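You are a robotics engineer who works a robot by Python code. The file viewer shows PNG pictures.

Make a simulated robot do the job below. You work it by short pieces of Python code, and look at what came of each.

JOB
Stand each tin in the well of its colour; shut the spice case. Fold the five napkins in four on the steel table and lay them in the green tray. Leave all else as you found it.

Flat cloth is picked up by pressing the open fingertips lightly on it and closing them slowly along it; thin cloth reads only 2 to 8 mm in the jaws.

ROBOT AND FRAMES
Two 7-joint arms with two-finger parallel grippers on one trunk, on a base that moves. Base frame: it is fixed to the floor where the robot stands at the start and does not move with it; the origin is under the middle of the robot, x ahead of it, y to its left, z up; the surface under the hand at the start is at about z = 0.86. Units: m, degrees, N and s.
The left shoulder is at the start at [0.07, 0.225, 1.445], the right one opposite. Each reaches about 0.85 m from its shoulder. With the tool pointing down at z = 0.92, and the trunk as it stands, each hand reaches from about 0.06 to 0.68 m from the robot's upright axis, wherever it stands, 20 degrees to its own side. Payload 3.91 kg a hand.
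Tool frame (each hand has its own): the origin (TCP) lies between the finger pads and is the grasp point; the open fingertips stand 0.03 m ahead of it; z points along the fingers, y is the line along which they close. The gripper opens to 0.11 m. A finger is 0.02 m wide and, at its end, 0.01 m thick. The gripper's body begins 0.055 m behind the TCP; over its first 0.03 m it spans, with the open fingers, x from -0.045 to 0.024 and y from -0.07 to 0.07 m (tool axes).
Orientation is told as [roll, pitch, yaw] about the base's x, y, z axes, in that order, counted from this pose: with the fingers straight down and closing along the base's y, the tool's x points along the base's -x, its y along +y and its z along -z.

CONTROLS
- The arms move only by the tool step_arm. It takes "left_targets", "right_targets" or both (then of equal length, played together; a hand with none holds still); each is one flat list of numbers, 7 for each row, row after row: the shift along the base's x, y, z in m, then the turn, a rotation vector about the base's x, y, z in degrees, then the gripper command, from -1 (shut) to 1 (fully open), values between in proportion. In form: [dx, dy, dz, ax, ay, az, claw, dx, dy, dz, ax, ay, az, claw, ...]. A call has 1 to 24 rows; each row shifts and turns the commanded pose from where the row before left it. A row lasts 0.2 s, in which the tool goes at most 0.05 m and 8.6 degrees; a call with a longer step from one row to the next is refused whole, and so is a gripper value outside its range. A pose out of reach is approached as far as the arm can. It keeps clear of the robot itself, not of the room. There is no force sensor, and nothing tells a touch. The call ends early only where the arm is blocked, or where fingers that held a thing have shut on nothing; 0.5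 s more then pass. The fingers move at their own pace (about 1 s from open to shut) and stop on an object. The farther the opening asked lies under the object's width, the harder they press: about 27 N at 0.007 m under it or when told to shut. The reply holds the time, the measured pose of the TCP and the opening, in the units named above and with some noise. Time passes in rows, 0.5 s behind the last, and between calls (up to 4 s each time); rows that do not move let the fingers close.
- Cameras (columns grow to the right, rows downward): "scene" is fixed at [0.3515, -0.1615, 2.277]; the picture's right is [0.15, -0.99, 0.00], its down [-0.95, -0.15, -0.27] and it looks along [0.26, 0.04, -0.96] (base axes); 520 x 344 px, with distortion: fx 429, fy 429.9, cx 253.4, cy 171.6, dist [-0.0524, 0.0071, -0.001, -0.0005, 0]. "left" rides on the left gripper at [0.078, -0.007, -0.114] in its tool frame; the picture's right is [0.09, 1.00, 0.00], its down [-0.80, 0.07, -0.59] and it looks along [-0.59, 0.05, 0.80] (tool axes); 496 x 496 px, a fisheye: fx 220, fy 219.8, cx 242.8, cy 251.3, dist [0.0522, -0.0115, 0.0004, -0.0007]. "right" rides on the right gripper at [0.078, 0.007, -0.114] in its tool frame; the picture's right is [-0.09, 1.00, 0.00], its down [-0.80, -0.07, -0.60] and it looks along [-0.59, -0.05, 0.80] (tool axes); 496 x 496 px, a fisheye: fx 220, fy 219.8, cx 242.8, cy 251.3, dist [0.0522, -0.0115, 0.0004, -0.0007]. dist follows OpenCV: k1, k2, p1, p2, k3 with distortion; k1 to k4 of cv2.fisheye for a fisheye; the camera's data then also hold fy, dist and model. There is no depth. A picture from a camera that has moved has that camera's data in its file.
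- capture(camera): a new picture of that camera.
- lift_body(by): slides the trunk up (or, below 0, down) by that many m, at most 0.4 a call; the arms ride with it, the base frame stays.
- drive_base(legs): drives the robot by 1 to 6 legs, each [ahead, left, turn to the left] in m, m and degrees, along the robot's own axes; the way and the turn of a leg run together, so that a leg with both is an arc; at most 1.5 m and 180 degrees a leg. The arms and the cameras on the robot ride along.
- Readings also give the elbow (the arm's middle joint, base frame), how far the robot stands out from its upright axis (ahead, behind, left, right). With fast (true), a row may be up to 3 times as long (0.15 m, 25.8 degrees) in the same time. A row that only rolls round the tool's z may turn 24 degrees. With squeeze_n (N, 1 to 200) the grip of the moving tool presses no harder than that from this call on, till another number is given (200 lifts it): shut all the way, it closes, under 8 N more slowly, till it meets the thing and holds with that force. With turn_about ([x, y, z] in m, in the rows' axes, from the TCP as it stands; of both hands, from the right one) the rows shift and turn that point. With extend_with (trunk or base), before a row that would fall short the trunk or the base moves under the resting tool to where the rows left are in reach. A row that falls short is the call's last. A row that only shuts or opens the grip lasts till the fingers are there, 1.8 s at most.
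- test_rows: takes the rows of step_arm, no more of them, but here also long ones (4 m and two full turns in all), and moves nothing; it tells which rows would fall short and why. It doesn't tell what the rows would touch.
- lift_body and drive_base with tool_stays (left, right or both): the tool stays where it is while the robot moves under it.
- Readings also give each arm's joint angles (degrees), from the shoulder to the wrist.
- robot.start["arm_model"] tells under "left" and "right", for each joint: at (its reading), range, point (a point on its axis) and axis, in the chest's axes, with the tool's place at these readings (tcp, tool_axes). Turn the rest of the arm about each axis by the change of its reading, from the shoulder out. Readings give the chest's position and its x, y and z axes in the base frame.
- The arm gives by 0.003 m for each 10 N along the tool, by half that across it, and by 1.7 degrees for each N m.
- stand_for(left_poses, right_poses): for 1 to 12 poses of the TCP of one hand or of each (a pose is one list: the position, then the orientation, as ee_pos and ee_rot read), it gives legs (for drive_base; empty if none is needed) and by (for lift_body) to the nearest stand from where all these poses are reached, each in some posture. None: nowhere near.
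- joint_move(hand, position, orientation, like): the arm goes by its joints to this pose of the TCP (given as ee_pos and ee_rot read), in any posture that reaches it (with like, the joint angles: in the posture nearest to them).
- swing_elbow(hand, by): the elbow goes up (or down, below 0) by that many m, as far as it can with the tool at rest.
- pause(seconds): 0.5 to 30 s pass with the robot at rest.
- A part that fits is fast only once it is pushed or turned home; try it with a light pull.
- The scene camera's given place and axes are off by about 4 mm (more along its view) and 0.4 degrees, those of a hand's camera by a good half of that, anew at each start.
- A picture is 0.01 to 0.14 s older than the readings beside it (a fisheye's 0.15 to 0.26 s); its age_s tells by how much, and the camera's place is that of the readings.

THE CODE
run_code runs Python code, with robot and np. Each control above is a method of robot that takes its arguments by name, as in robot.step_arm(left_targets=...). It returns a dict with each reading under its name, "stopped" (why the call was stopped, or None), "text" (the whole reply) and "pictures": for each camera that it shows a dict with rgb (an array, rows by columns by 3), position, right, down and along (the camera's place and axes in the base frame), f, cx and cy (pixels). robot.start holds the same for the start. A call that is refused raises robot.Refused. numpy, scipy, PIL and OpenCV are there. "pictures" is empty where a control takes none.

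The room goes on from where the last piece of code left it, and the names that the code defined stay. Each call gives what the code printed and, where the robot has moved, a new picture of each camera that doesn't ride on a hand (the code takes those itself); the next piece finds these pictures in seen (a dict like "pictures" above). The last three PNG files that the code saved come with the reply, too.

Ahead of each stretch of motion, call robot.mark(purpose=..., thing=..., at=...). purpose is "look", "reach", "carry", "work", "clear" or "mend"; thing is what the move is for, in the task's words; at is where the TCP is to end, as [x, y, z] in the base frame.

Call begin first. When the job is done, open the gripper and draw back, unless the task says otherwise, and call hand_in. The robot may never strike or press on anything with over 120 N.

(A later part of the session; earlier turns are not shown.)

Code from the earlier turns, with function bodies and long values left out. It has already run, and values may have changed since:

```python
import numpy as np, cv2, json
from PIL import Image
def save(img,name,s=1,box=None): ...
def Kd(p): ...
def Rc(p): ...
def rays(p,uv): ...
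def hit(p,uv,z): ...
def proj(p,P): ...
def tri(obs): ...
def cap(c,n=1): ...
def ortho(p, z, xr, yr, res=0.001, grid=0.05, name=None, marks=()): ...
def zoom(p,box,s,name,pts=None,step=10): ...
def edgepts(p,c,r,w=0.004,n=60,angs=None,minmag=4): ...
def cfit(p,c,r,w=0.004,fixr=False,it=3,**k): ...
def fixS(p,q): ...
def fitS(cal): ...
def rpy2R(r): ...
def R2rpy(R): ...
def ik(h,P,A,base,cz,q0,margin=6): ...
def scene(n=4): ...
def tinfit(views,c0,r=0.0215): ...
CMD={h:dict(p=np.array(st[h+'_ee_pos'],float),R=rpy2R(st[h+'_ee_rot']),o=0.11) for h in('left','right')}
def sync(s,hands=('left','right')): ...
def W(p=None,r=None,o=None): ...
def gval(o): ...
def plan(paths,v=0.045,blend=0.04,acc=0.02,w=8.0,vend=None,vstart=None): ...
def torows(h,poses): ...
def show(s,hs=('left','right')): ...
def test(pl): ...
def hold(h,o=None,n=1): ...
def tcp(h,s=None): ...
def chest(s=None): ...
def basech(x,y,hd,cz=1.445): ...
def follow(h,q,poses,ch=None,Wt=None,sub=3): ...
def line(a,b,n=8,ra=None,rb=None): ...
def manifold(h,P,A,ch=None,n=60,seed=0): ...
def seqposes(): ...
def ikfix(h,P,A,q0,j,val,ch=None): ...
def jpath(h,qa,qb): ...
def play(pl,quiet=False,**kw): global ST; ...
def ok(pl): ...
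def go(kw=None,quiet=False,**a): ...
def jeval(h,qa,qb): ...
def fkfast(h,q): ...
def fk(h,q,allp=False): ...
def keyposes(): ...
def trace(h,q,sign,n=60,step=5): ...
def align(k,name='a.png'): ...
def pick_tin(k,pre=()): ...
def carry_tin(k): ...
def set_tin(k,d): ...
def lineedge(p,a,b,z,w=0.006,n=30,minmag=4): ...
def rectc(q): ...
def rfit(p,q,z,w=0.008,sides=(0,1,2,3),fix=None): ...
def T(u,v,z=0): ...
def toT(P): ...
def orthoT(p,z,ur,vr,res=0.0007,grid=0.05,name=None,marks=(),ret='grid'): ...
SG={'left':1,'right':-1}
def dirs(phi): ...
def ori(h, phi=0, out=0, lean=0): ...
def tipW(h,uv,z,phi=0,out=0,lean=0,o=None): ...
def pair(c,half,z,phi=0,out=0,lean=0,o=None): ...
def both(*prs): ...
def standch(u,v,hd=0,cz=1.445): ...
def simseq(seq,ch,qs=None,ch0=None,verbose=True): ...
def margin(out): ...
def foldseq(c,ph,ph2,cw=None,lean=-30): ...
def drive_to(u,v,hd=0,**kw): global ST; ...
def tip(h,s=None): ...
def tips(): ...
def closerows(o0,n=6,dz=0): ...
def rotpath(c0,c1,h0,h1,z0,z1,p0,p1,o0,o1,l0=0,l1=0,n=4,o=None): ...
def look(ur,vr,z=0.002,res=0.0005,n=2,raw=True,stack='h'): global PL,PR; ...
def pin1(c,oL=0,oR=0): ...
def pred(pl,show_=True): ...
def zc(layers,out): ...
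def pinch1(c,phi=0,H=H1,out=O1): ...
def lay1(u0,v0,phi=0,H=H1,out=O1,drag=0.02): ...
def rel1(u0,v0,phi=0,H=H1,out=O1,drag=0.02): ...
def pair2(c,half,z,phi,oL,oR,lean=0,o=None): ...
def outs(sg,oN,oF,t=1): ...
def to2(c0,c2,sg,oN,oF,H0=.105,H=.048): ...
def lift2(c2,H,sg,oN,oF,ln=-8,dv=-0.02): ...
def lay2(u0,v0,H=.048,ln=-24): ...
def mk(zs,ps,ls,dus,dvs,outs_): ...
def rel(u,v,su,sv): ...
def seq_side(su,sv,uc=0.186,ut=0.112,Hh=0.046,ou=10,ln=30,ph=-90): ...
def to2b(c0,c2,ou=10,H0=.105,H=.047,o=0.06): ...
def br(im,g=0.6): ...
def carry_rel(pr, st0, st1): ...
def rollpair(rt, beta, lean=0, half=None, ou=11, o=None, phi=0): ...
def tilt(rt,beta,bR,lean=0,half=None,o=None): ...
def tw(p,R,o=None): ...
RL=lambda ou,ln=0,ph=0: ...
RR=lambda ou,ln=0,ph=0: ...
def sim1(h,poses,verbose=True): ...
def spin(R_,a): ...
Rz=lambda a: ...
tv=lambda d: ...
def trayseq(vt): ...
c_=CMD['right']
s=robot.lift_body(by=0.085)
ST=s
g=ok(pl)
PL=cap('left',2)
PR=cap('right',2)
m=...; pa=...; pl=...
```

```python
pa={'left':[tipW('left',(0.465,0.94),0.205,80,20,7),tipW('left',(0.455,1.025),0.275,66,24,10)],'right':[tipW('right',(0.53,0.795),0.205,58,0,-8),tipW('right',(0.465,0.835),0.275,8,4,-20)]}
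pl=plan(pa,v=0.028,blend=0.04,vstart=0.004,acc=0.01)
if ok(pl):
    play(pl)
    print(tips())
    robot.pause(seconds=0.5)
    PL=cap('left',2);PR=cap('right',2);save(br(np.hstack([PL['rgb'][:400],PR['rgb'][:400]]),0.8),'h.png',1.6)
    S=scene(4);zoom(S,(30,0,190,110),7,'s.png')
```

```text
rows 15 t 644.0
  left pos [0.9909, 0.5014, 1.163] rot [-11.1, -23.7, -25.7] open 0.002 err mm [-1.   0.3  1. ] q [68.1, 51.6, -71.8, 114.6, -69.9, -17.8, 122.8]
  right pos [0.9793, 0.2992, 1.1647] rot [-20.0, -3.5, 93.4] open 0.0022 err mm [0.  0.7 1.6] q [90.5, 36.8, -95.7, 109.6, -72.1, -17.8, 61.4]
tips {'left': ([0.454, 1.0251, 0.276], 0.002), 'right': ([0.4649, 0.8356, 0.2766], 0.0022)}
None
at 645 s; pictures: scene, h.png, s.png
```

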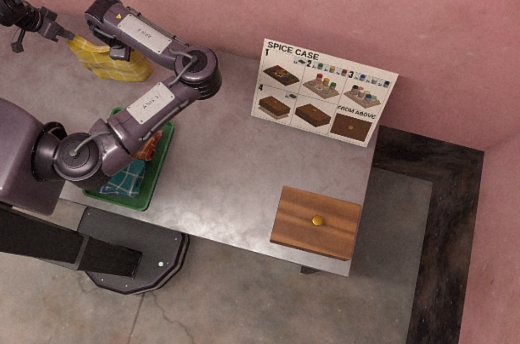

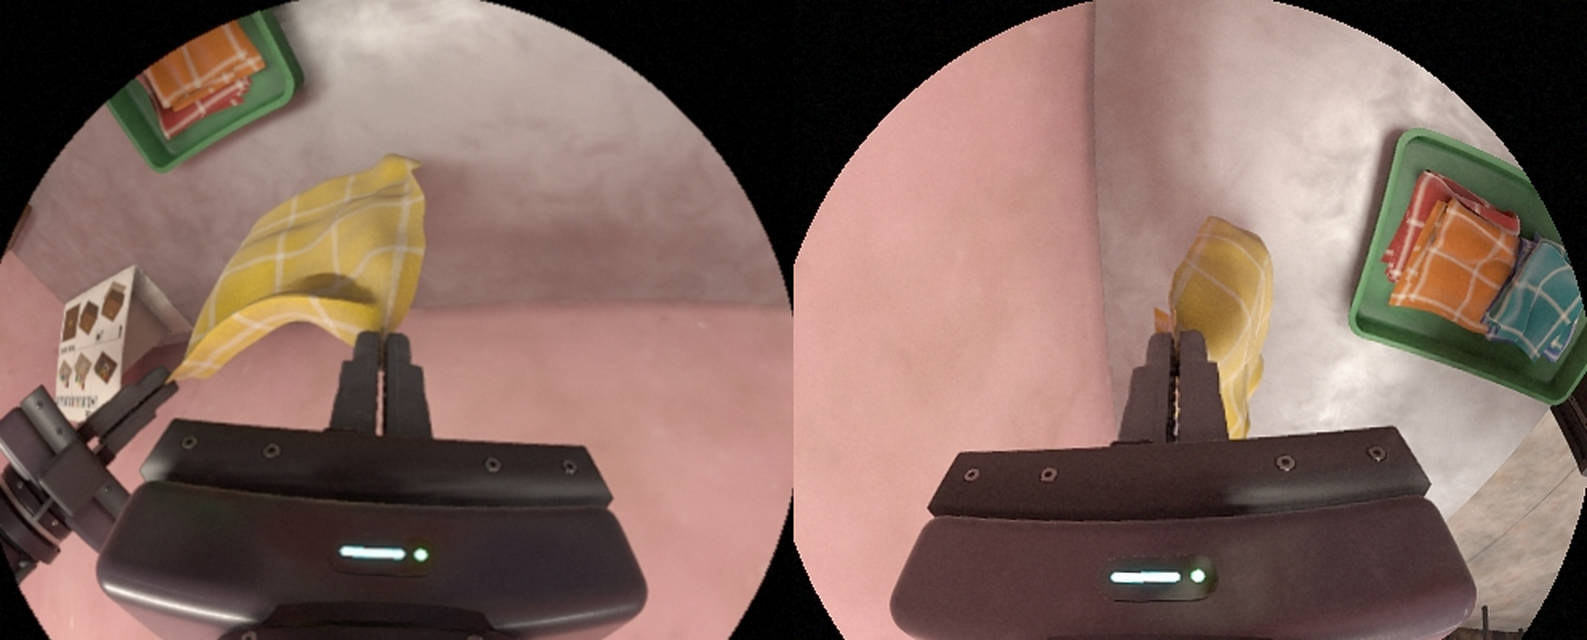

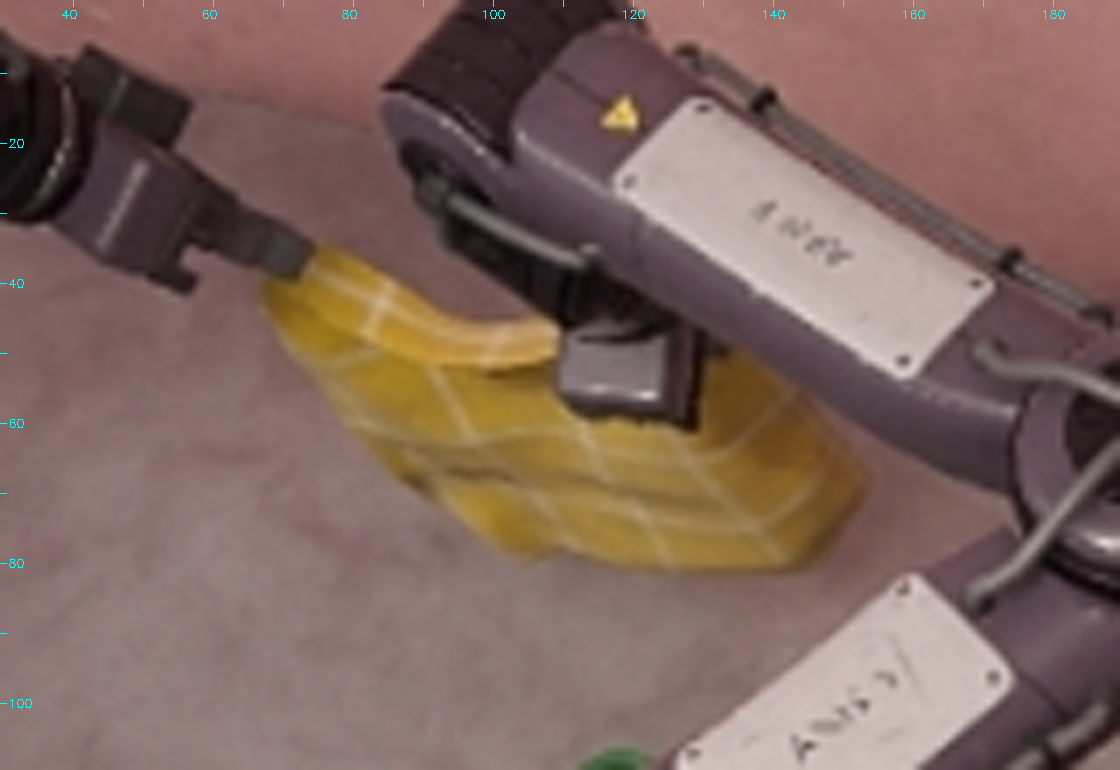

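```python
PL=cap('left',6);PR=cap('right',6);S=scene(8)
Image.fromarray(zoom(PL,(95,85,285,250),6,None)).save('h.png')
Image.fromarray(zoom(PR,(205,120,325,280),6,None)).save('o.png')
for k,o in {'BR kink':[(S,(153.5,68)),(PR,(262,135))],'BL':[(S,(103,79)),(PL,(245,96))]}.items():
    X,res=tri(o);print(k,toT(X).round(4),np.array(res).tolist())
```

```text
BR kink [0.5022 0.8132 0.0965] [[-0.0, 0.0], [-0.0, -0.1]]
BL [0.4318 0.987  0.0577] [[-0.1, 0.3], [0.1, 0.8]]
at 645 s; pictures: h.png, o.png
```

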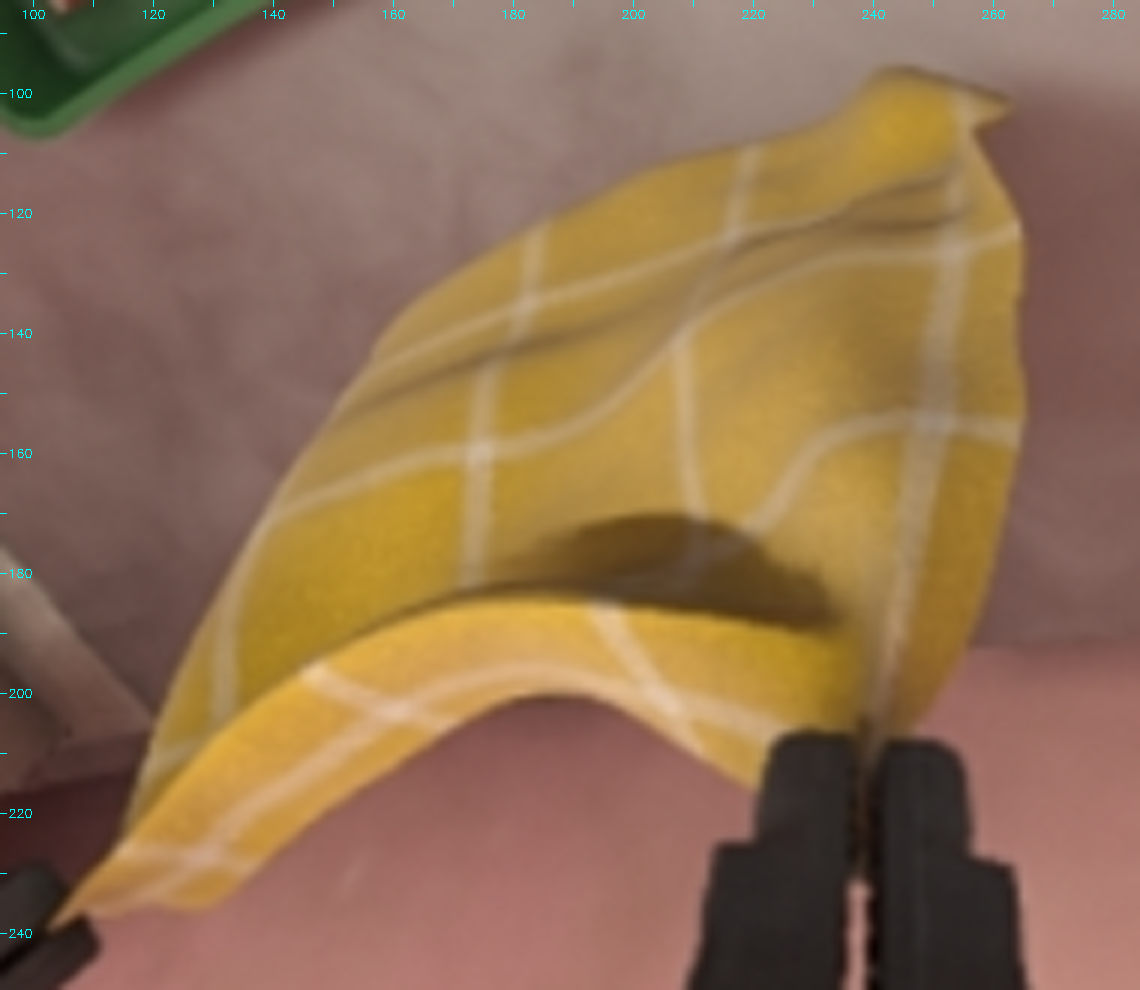

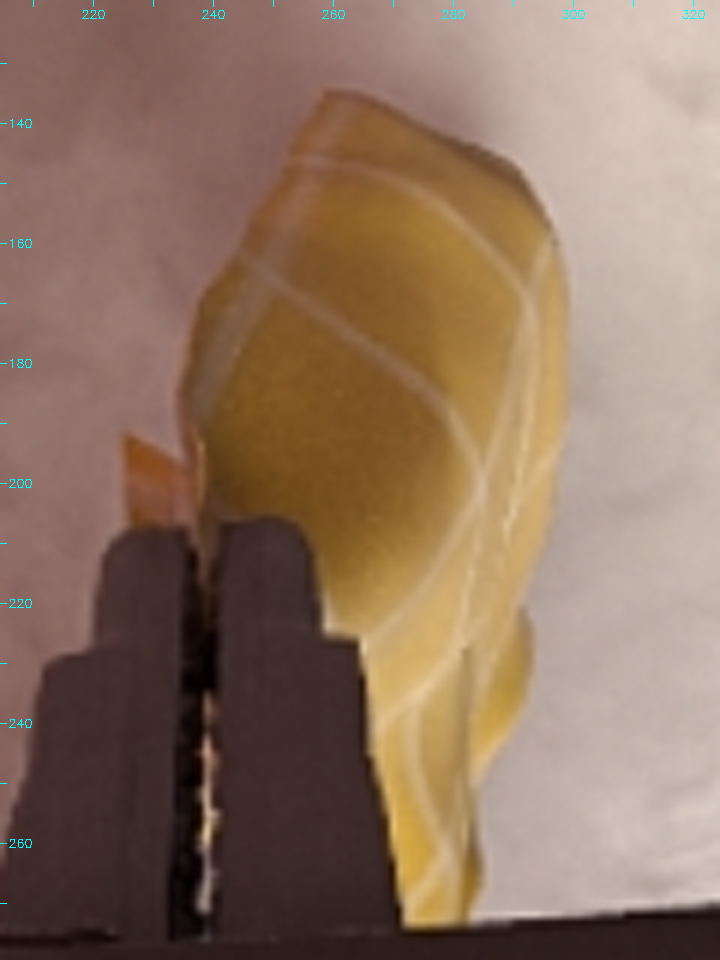

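```python
pa={'left':[tipW('left',(0.445,1.075),0.272,66,24,10)],'right':[tipW('right',(0.445,0.866),0.272,-8,6,-20)]}
pl=plan(pa,v=0.025,vstart=0.004,acc=0.012);g=ok(pl);m=pred(pl)
if g and m>2:
    play(pl)
    print(tips())
    robot.pause(seconds=0.5)
    PL=cap('left',3);PR=cap('right',3);save(br(np.hstack([PL['rgb'][:320,60:360],PR['rgb'][:320,120:420]]),0.8),'h.png',2.6)
    S=scene(4);zoom(S,(20,0,180,110),7,'s.png')
```

```text
pred left min [ 66.  53. -72. 114. -69. -17. 116.] max [ 68.  61. -71. 116. -67. -14. 121.]
  pred right min [ 89.  28. -96. 109. -78. -22.  65.] max [ 90.  35. -95. 109. -72. -19.  86.]
rows 4 t 646.3
  left pos [0.9868, 0.5526, 1.1598] rot [-11.3, -23.8, -25.7] open 0.0022 err mm [-0.5  0.7  0.8] q [65.6, 61.6, -70.5, 117.5, -66.5, -13.9, 116.7]
  right pos [0.9619, 0.3342, 1.1614] rot [-19.9, -5.4, 78.0] open 0.0022 err mm [-0.4  0.9  1.4] q [96.6, 27.3, -103.4, 110.7, -72.3, -18.1, 88.7]
tips {'left': ([0.4444, 1.0754, 0.2729], 0.0022), 'right': ([0.4444, 0.8667, 0.2733], 0.0022)}
None
at 647 s; pictures: scene, h.png, s.png
```

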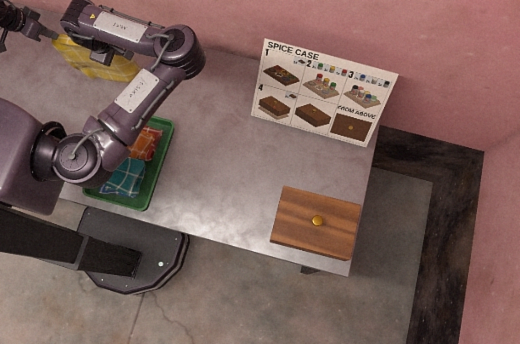

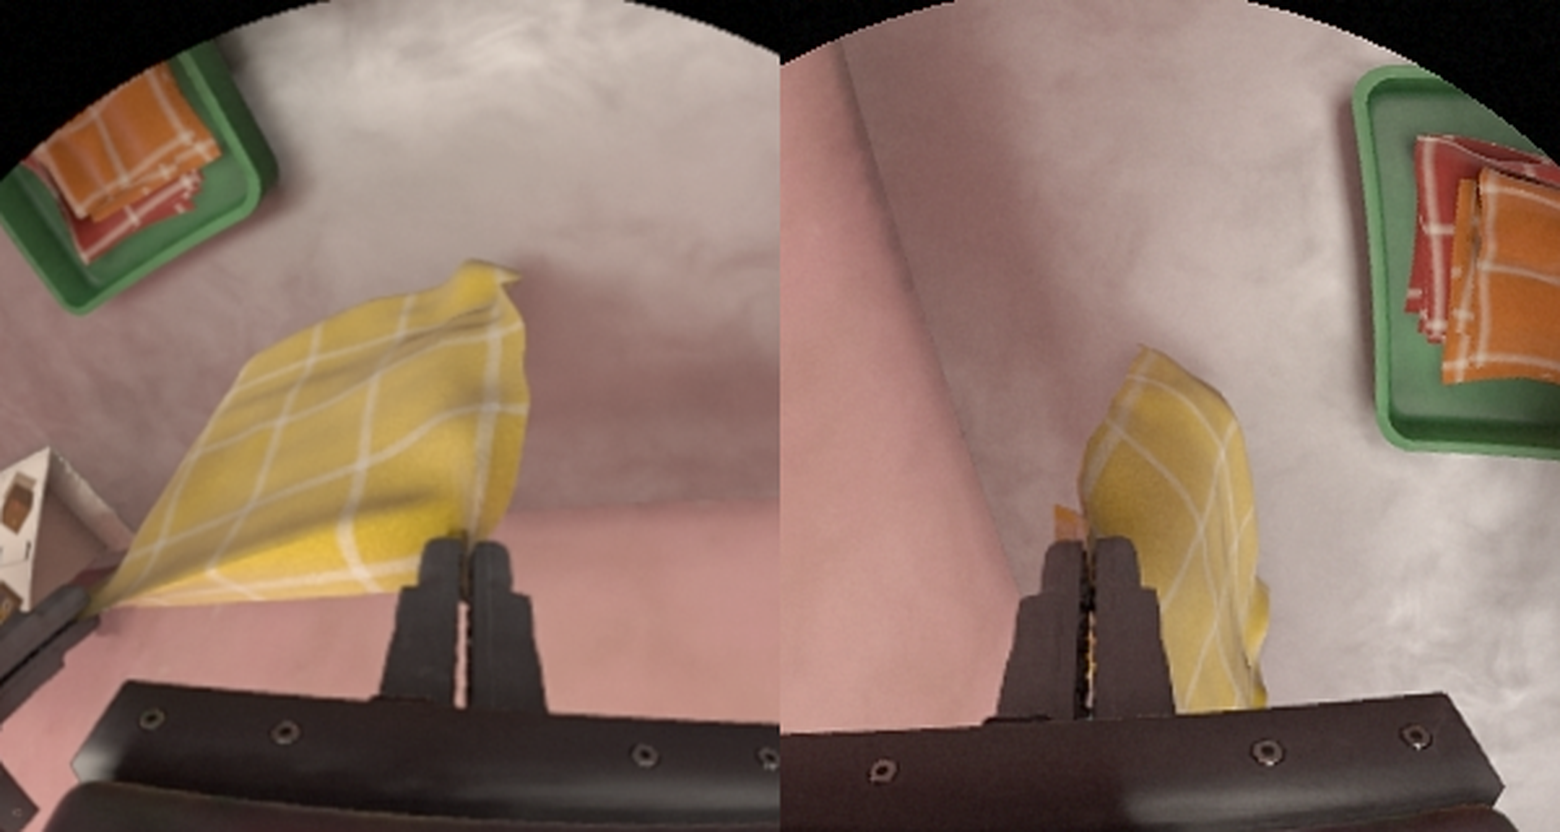

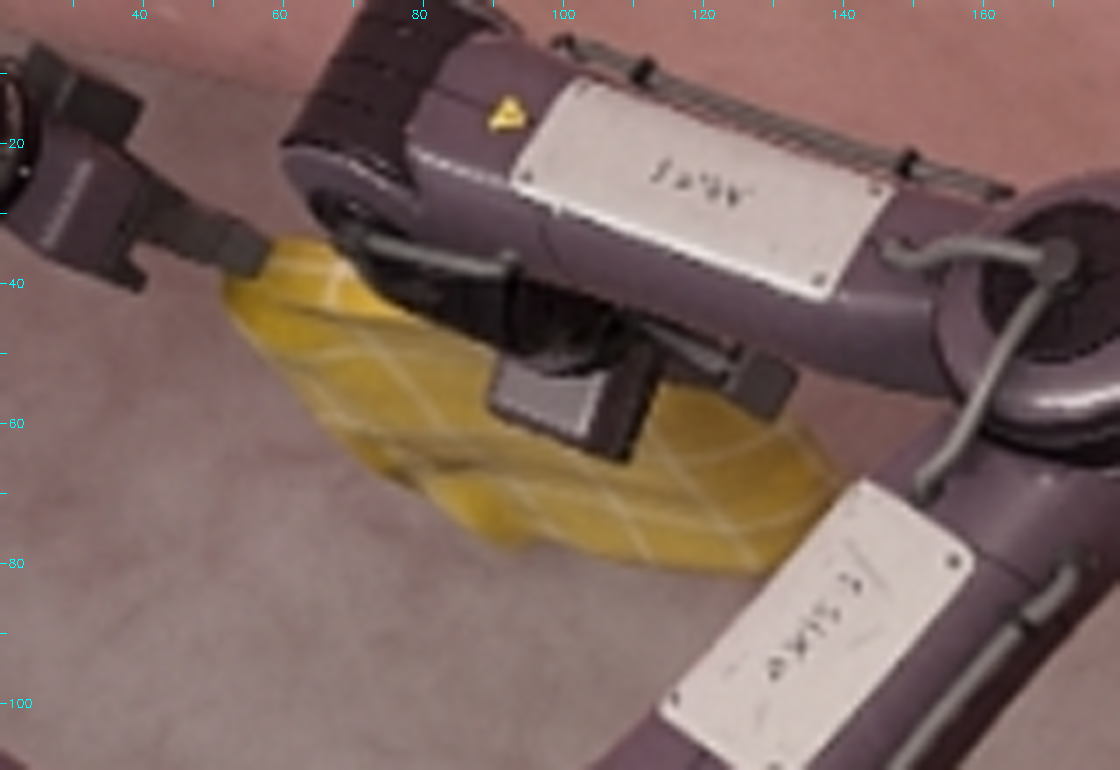

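```python
st2=(-0.12,1.02,0)
robot.mark(purpose='carry',thing='yellow napkin (lay it open on the table)',at=[float(x) for x in T(0.165,1.10,0.045)])
drive_to(*st2)
print(tips())
vl=1.10;hw=0.1035
def two(u,z,lo,ll,lp,rl,ro=5,o=None,hw_=None):
    w=hw_ or hw
    return {'left':tipW('left',(u,vl+w),z,lp,lo,ll,o),'right':tipW('right',(u,vl-w),z,-5,ro,rl,o)}
seq=[two(0.405,0.24,24,8,64,-21),two(0.395,0.205,25,6,62,-23),two(0.33,0.168,28,4,60,-27),two(0.245,0.10,32,2,58,-33),two(0.168,0.018,34,0,56,-37)]
pl=plan(both(*seq),v=0.025,blend=0.02);print(ok(pl),pred(pl))
PL=cap('left',2);PR=cap('right',2);save(br(np.hstack([PL['rgb'][:320,60:360],PR['rgb'][:320,120:420]]),0.8),'h.png',2.2)
```

```text
base [-0.119  1.017] -0.20000000000000018 None t 649.2
tips {'left': ([0.3647, 1.1792, 0.2736], 0.0022), 'right': ([0.3654, 0.971, 0.2744], 0.0022)}
None
  pred left min [  23.   58. -101.  105.  -65.  -30.   51.] max [ 65.  73. -71. 122.  19. -13. 112.]
  pred right min [  59.    2. -136.   98.  -70.  -74.   80.] max [  95.   25. -104.  110.  -51.  -18.  102.]
True 13.733702121307786
at 652 s; pictures: scene, h.png
```

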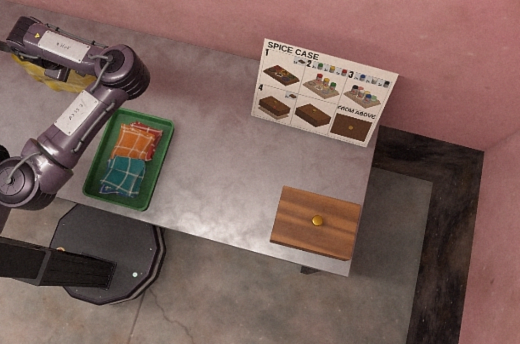

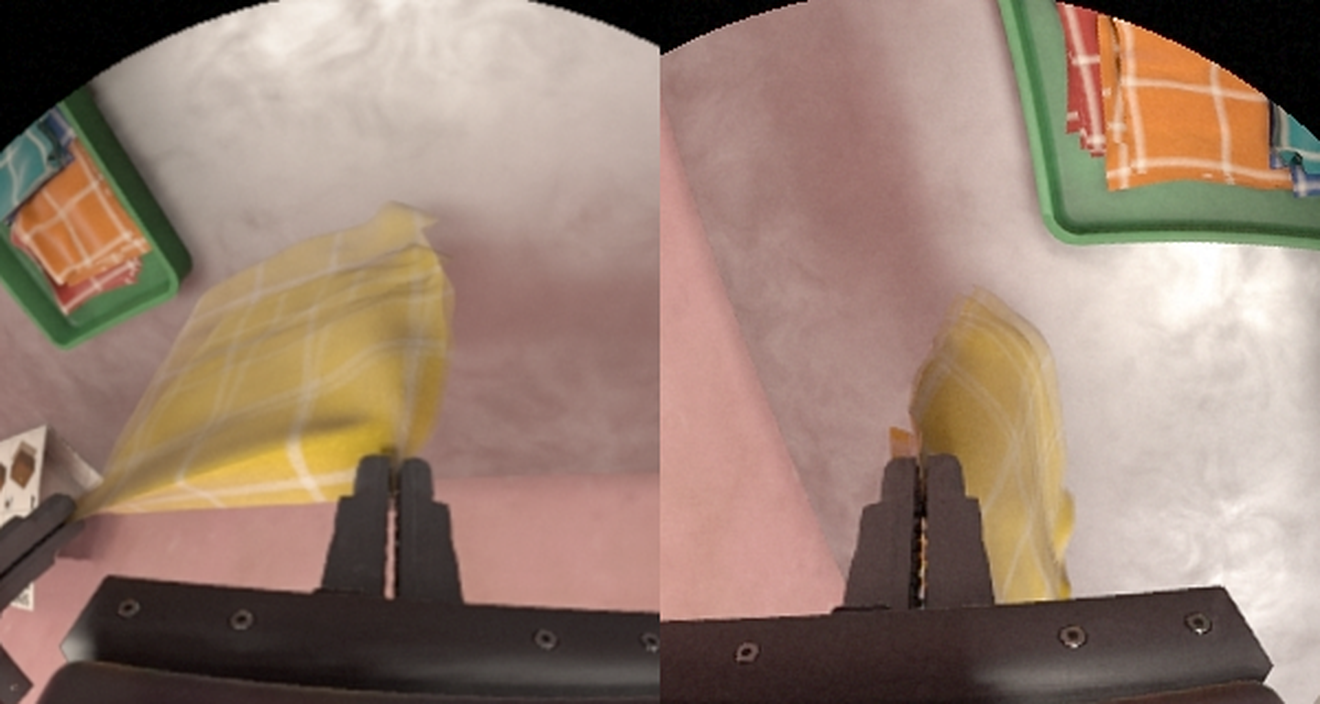

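```python
play(pl)
print(tips())
PL=cap('left',3);PR=cap('right',3);save(br(np.hstack([PL['rgb'][:380],PR['rgb'][:380]]),0.8),'h.png',1.6)
S=scene(6);orthoT(S,0.003,(0.10,0.48),(0.90,1.32),0.0005,name='s.png',marks=[tip(h) for h in SG]);
```

```text
rows 17 t 656.8
  left pos [0.7222, 0.7079, 0.9038] rot [-0.2, -33.9, -40.1] open 0.002 err mm [ 1.  -2.2  0.9] q [22.4, 66.6, -100.6, 112.7, 19.1, -26.7, 50.9]
  right pos [0.6942, 0.4925, 0.9021] rot [-37.0, -4.2, 81.9] open 0.0022 err mm [ 0.7 -2.   0.2] q [58.8, 2.5, -135.8, 99.6, -50.9, -75.3, 101.6]
tips {'left': ([0.1692, 1.2013, 0.0189], 0.002), 'right': ([0.1689, 0.9948, 0.0182], 0.0022)}
None
at 657 s; pictures: scene, h.png, s.png
```

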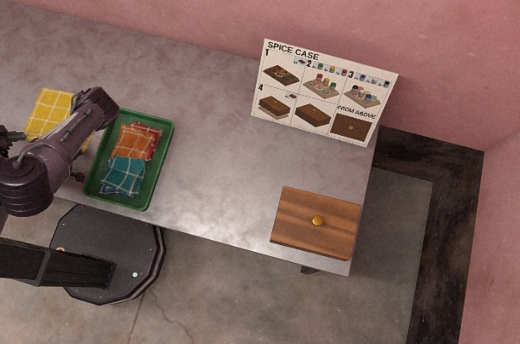

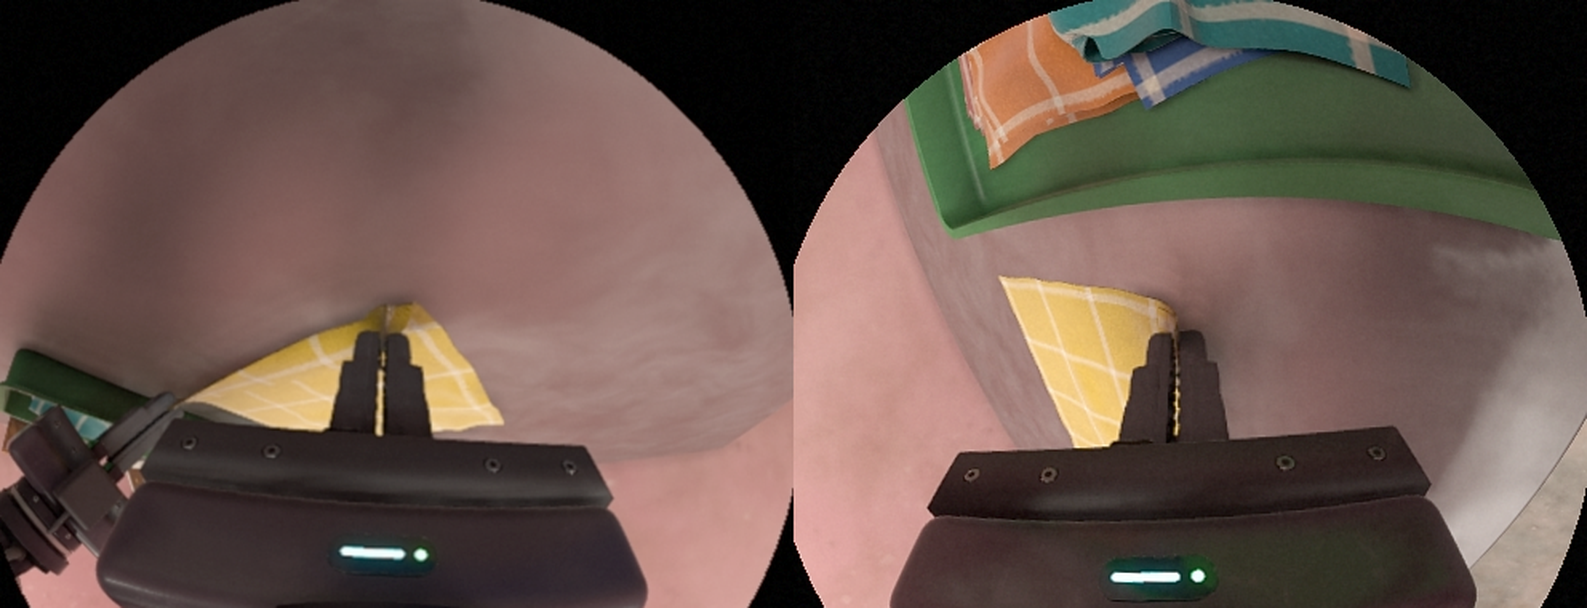

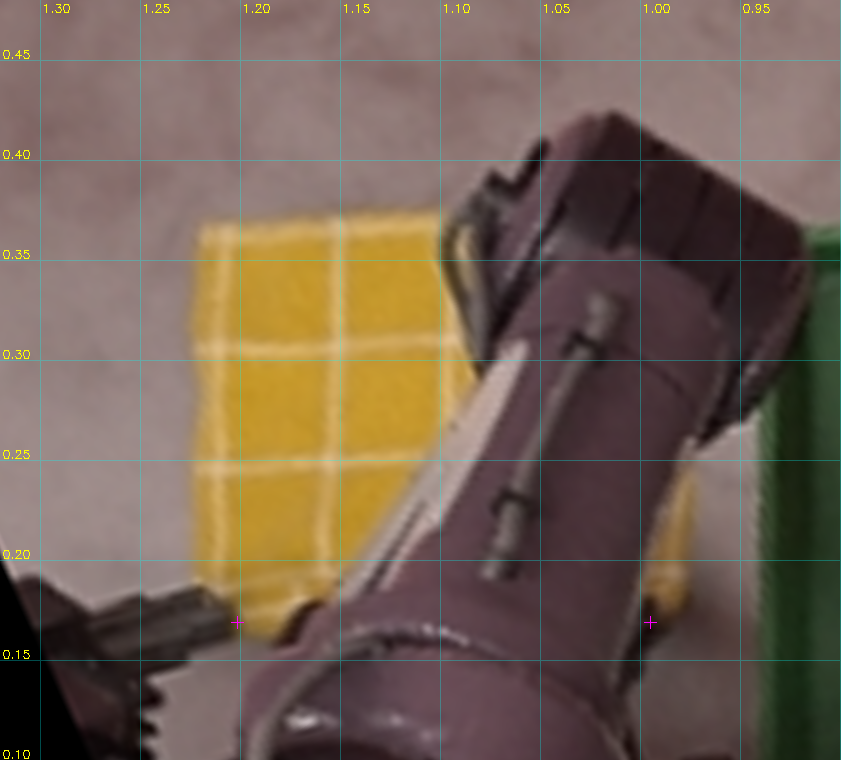

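```python
robot.mark(purpose='clear',thing='yellow napkin',at=[float(x) for x in T(0.2,vl,0.1)])
play({h:hold(h,0.022,1) for h in SG},True)
pa={'left':[tipW('left',(0.128,1.205),0.019,48,30,-4),tipW('left',(0.128,1.21),0.06,32,16,-10,0.04),tipW('left',(0.225,1.21),0.065,2,0,-4,0.05)],
    'right':[tipW('right',(0.128,0.992),0.019,-4,4,-35),tipW('right',(0.128,0.99),0.06,-2,2,-24,0.04),tipW('right',(0.233,0.986),0.065,2,0,-4,0.05)]}
pl=plan(pa,v=0.03,blend=0.02);g=ok(pl);m=pred(pl);print(g,m)
if g and m>2:
    play(pl)
    look((0.08,0.41),(0.92,1.29),res=0.0006)
```

```text
pred left min [  22.   52. -103.  109.  -64.  -46.   38.] max [ 49.  71. -88. 126.  19. -27.  52.]
  pred right min [  53.    3. -134.   96.  -69.  -79.   74.] max [  67.   19. -109.  110.  -53.  -28.  101.]
True 15.349212405308009
rows 10 t 661.6
  left pos [0.79, 0.6972, 0.955] rot [4.1, -0.1, -94.5] open 0.049 err mm [ 0.7 -2.6  0.1] q [49.3, 51.9, -88.8, 109.8, -63.4, -36.5, 50.5]
  right pos [0.7742, 0.4732, 0.9534] rot [-3.9, -0.1, 85.8] open 0.05 err mm [ 1.2 -3.  -1.5] q [67.9, 18.9, -110.1, 97.7, -64.0, -28.1, 74.6]
at 662 s; pictures: scene, o.png, h.png
```

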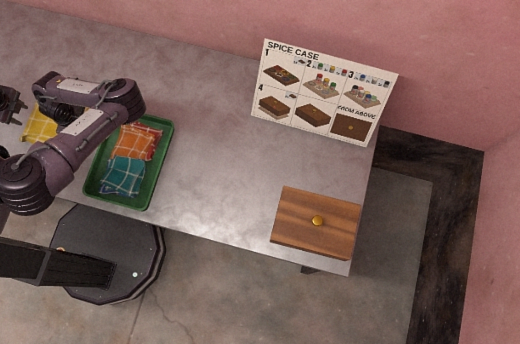

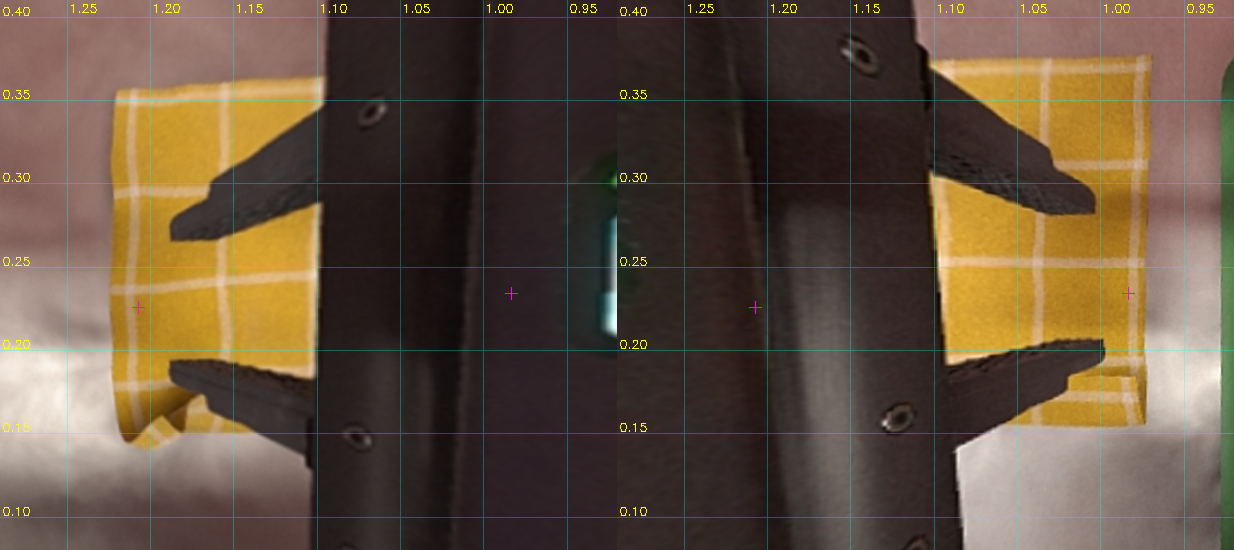

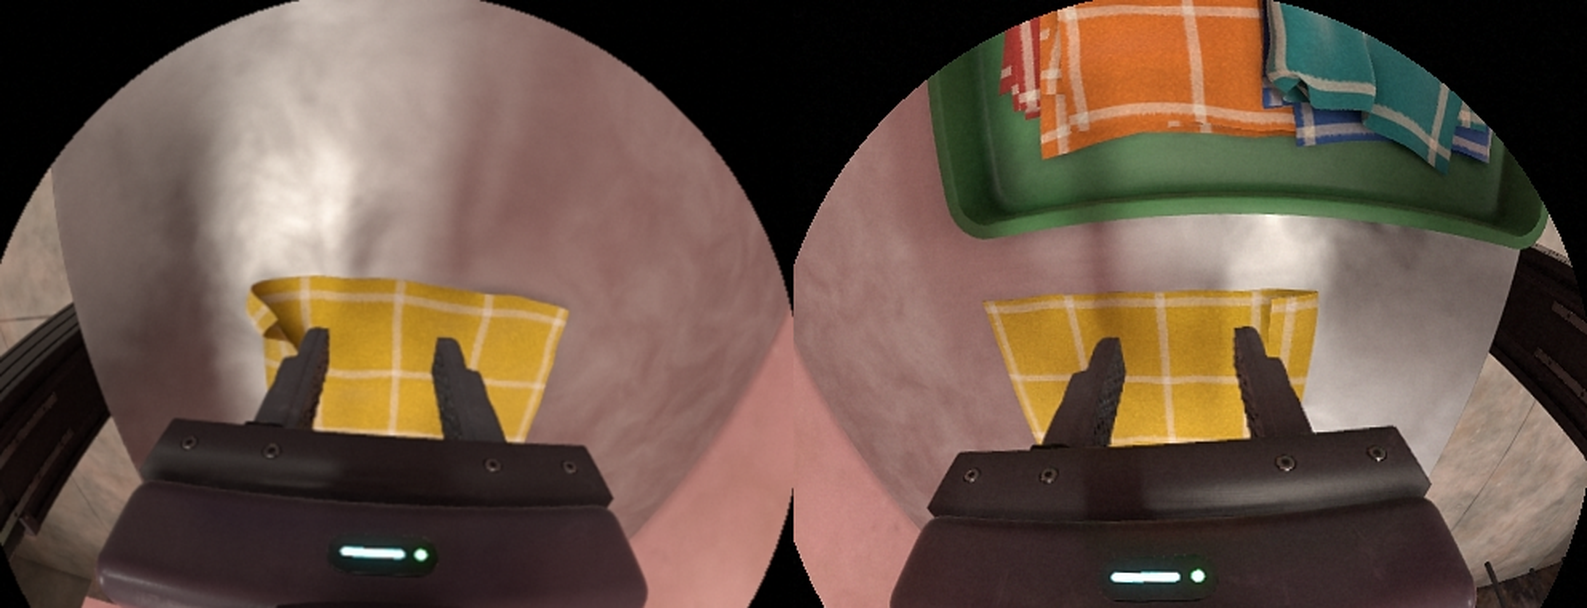

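```python
robot.mark(purpose='work',thing='yellow napkin (brush the near hem open)',at=[float(x) for x in T(0.14,1.09,0.035)])
def sw(uL,uR,z,ln=0,o=0.05,vL=1.188,vR=0.997):
    return {'left':tipW('left',(uL,vL),z,3,0,ln,o),'right':tipW('right',(uR,vR),z+0.001,1,0,ln,o)}
seq=[sw(0.235,0.24,0.02,-2),sw(0.228,0.232,0.0065,-3),sw(0.17,0.176,0.007,-4),sw(0.13,0.138,0.008,-5)]
pl=plan(both(*seq),v=0.016,blend=0.008);g=ok(pl);m=pred(pl);print(g,m)
if g and m>2:
    play(pl);print(tips())
    look((0.06,0.40),(0.92,1.29),res=0.0006)
```

```text
pred left min [ 39.  44. -98.  97. -62. -49.  45.] max [ 49.  51. -89. 112. -44. -35.  49.]
  pred right min [  58.   14. -117.   85.  -63.  -41.   69.] max [  67.   17. -110.   98.  -57.  -25.   80.]
True 21.09162012137829
rows 11 t 664.9
  left pos [0.6924, 0.6855, 0.8983] rot [4.8, 0.0, -93.5] open 0.049 err mm [ 0.5 -2.7  0.4] q [38.9, 50.8, -98.3, 112.0, -44.9, -49.2, 45.5]
  right pos [0.6799, 0.4947, 0.8975] rot [-5.0, 0.0, 84.7] open 0.05 err mm [ 0.6 -2.8 -1.4] q [57.0, 15.2, -116.4, 98.9, -57.7, -41.7, 79.2]
tips {'left': ([0.1306, 1.1854, 0.0084], 0.049), 'right': ([0.1389, 0.9943, 0.0076], 0.05)}
None
at 665 s; pictures: scene, o.png, h.png
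```

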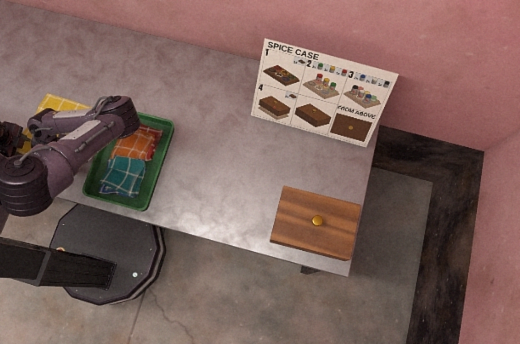

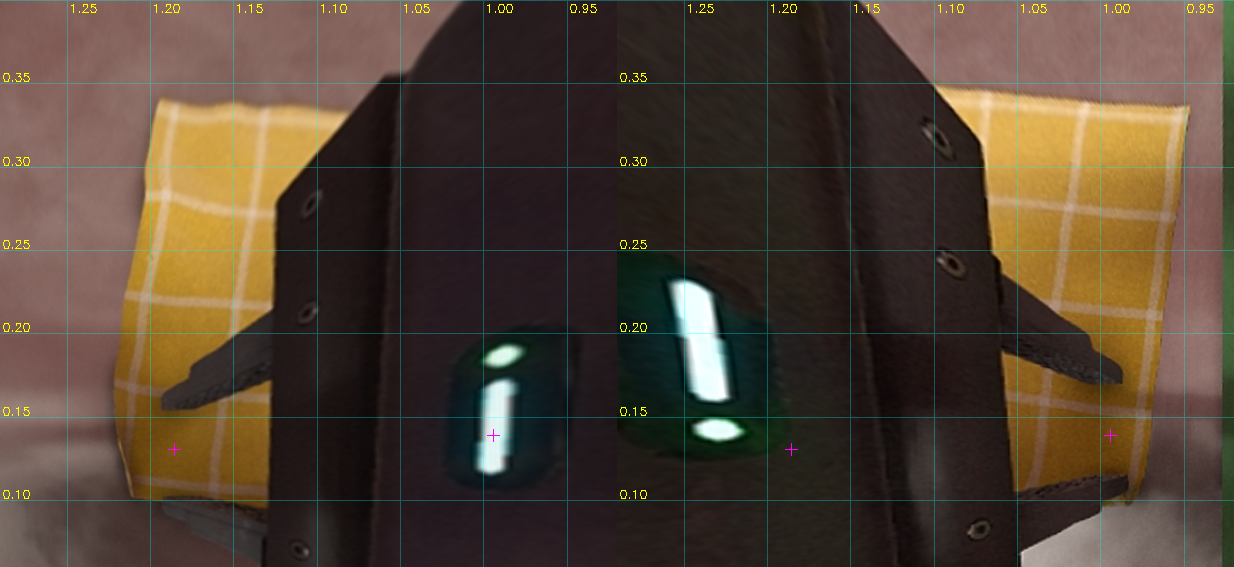

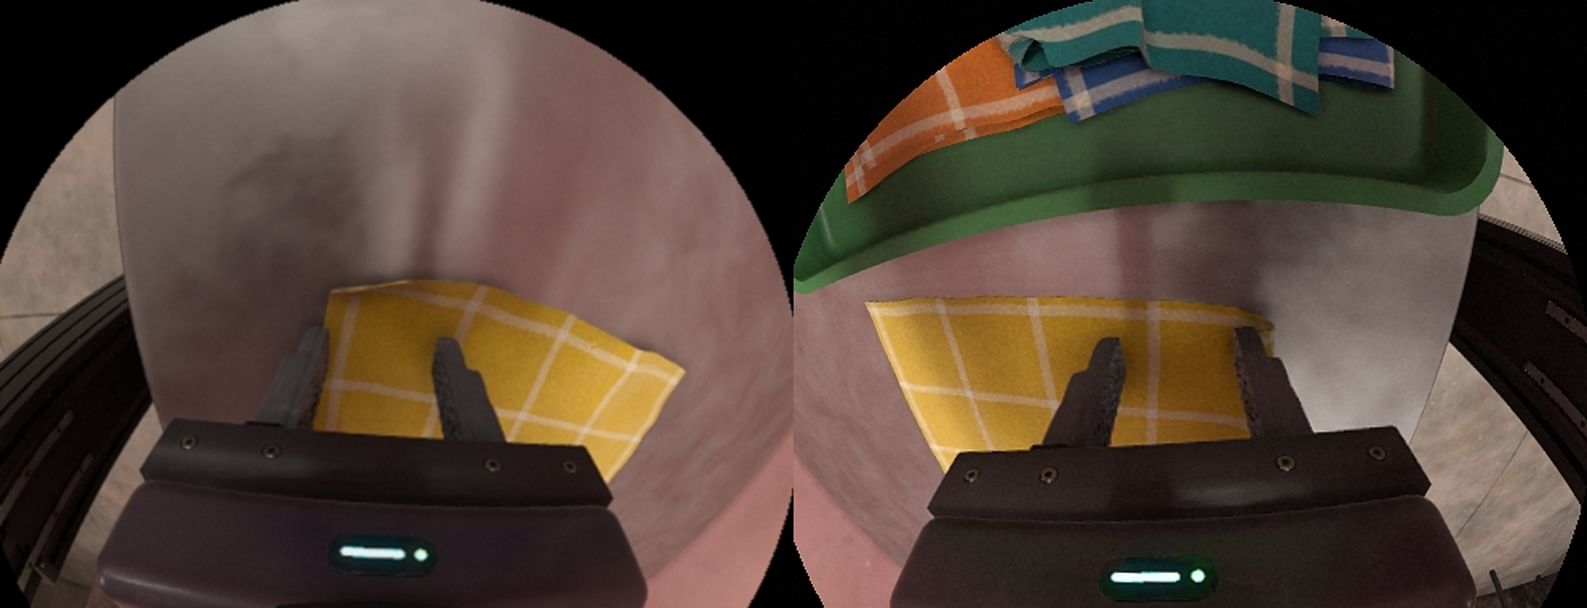

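```python
c1=np.array([0.2155,1.0905]);ph=-3.7
robot.mark(purpose='reach',thing='yellow napkin (middle line, first fold)',at=[float(x) for x in T(c1[0],c1[1],0.03)])
seq=[sw(0.128,0.136,0.03,-4),pair(c1+[-0.01,0],0.11,0.035,ph,0,0,0.05),pair(c1,0.112,0.009,ph,0,0,0.05)]
pl=plan(both(*seq),v=0.025,blend=0.015);g=ok(pl);m=pred(pl);print(g,m)
if g and m>2:
    play(pl);print(tips())
    look((0.08,0.36),(0.93,1.26),res=0.0005)
```

```text
pred left min [ 40.  45. -97.  96. -61. -48.  39.] max [ 48.  52. -91. 114. -49. -32.  50.]
  pred right min [  58.   15. -114.   89.  -63.  -40.   73.] max [  62.   19. -110.  101.  -59.  -28.   82.]
True 21.132753793932373
rows 7 t 666.8
  left pos [0.7891, 0.6897, 0.899] rot [-0.1, -0.2, -100.1] open 0.049 err mm [ 0.8 -2.5  0. ] q [45.9, 45.3, -90.7, 97.3, -58.3, -33.3, 38.6]
  right pos [0.7505, 0.4689, 0.8975] rot [-0.1, -0.1, 80.0] open 0.05 err mm [ 0.7 -2.6 -1.5] q [61.1, 18.1, -112.3, 90.2, -57.8, -27.7, 73.4]
tips {'left': ([0.2238, 1.1998, 0.009], 0.049), 'right': ([0.2093, 0.9763, 0.0075], 0.05)}
None
at 667 s; pictures: scene, o.png, h.png
```

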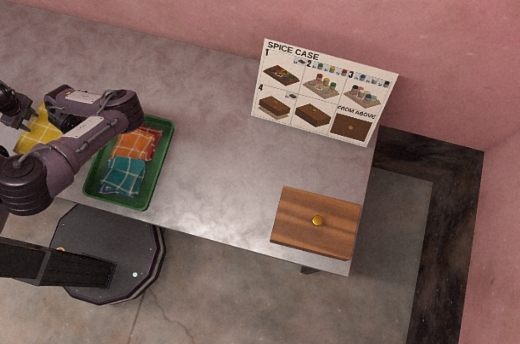

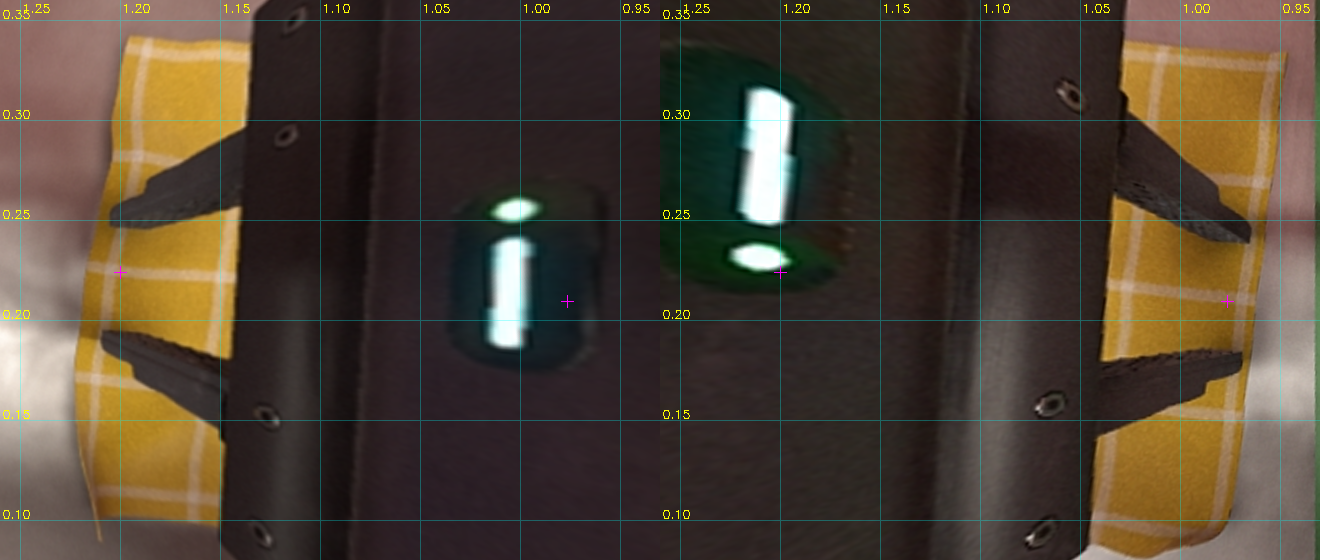

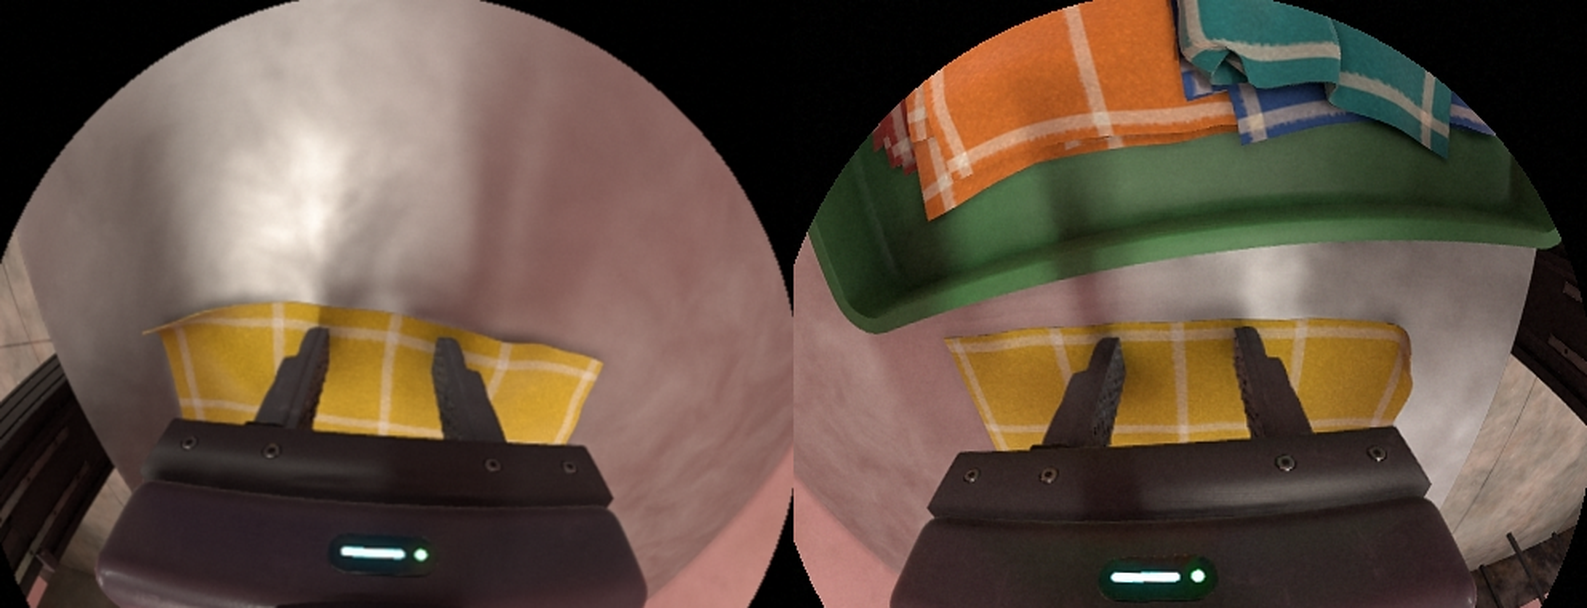

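```python
c1=np.array([0.2166,1.0915]);ph=-4.7
a=pair(c1,0.1115,-0.0014,ph,0,0,0.05);b=pair(c1,0.1115,-0.0005,ph,0,0,0.05);a0=pair(c1,0.1115,0.005,ph,0,0,0.05)
go(left=[a0['left'],a['left']],right=[a0['right'],b['right']],v=0.008,blend=0.002,quiet=True)
play(closerows(0.05,6),True,squeeze_n=25)
print(tips())
look((0.08,0.36),(0.93,1.26),res=0.0006,raw=False)
```

```text
tips {'left': ([0.2269, 1.1993, 0.0013], 0.0022), 'right': ([0.2084, 0.9788, 0.0014], 0.0041)}
None
at 676 s; pictures: scene, o.png
```

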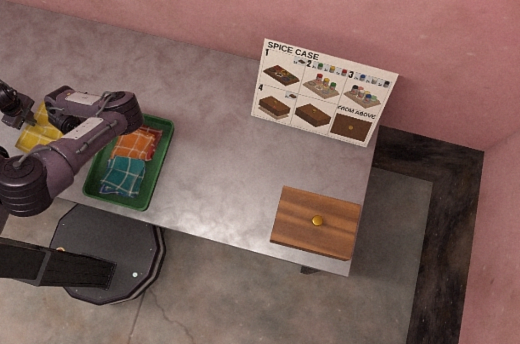

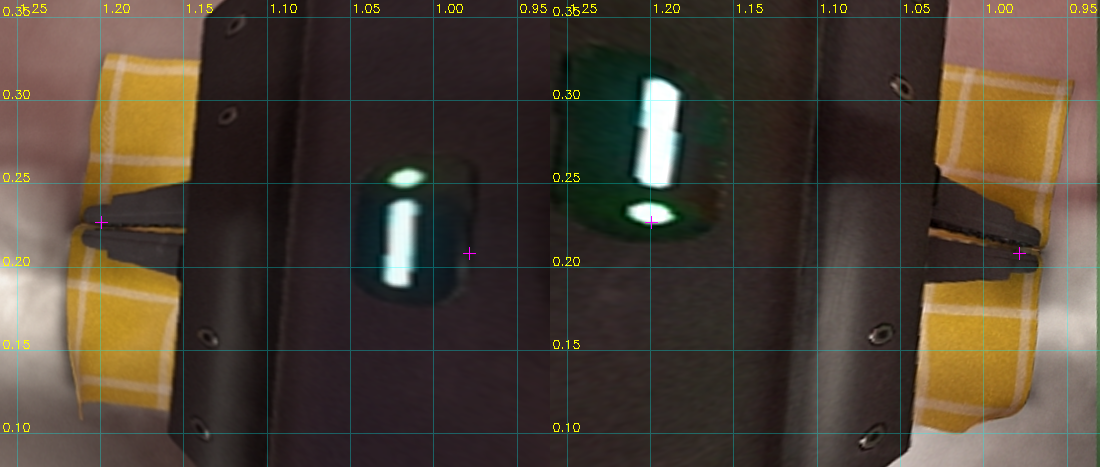

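```python
du=0.105;vl=1.09
robot.mark(purpose='work',thing='yellow napkin (first fold)',at=[float(x) for x in T(0.132+du,vl,0.04)])
pl=plan(both(pair(c1,0.1115,0.02,ph,0,0),pair(c1+[0.008,0],0.1125,0.075,ph+1,0,-4),pair((0.28,vl),0.1125,0.127,-2,0,-8),pair((0.285+du,vl),0.1125,0.134,0,0,-6)),v=0.025,vstart=0.002,acc=0.008,blend=0.03)
g=ok(pl);m=pred(pl);print(g,m)
if g and m>2:
    play(pl);print(tips())
    PL=cap('left',3);PR=cap('right',3)
    a=np.hstack([br(zoom(PL,(180,130,300,240),6,None),0.7),br(zoom(PR,(180,130,300,240),6,None),0.7)])
    Image.fromarray(a).save('h.png')
    S=scene(4);zoom(S,(0,40,130,140),7,'s.png');
```

```text
pred left min [ 47.  38. -92.  84. -75. -34.  37.] max [ 64.  51. -82. 110. -57. -23.  50.]
  pred right min [  60.   15. -112.   76.  -71.  -29.   60.] max [  77.   21. -102.  101.  -58.  -13.   82.]
True 9.47465801773268
rows 14 t 680.2
  left pos [0.9518, 0.6732, 1.0236] rot [6.1, 0.2, -96.4] open 0.0022 err mm [ 0.3 -1.5 -0.2] q [63.4, 39.1, -81.3, 86.8, -75.2, -24.4, 42.4]
  right pos [0.9277, 0.4483, 1.0225] rot [-6.1, -0.2, 83.7] open 0.0022 err mm [ 0.5 -2.7 -1.3] q [76.9, 16.4, -101.5, 78.3, -69.3, -14.7, 61.2]
tips {'left': ([0.3905, 1.2012, 0.1338], 0.0022), 'right': ([0.3909, 0.975, 0.1327], 0.0022)}
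None
at 681 s; pictures: scene, h.png, s.png
```

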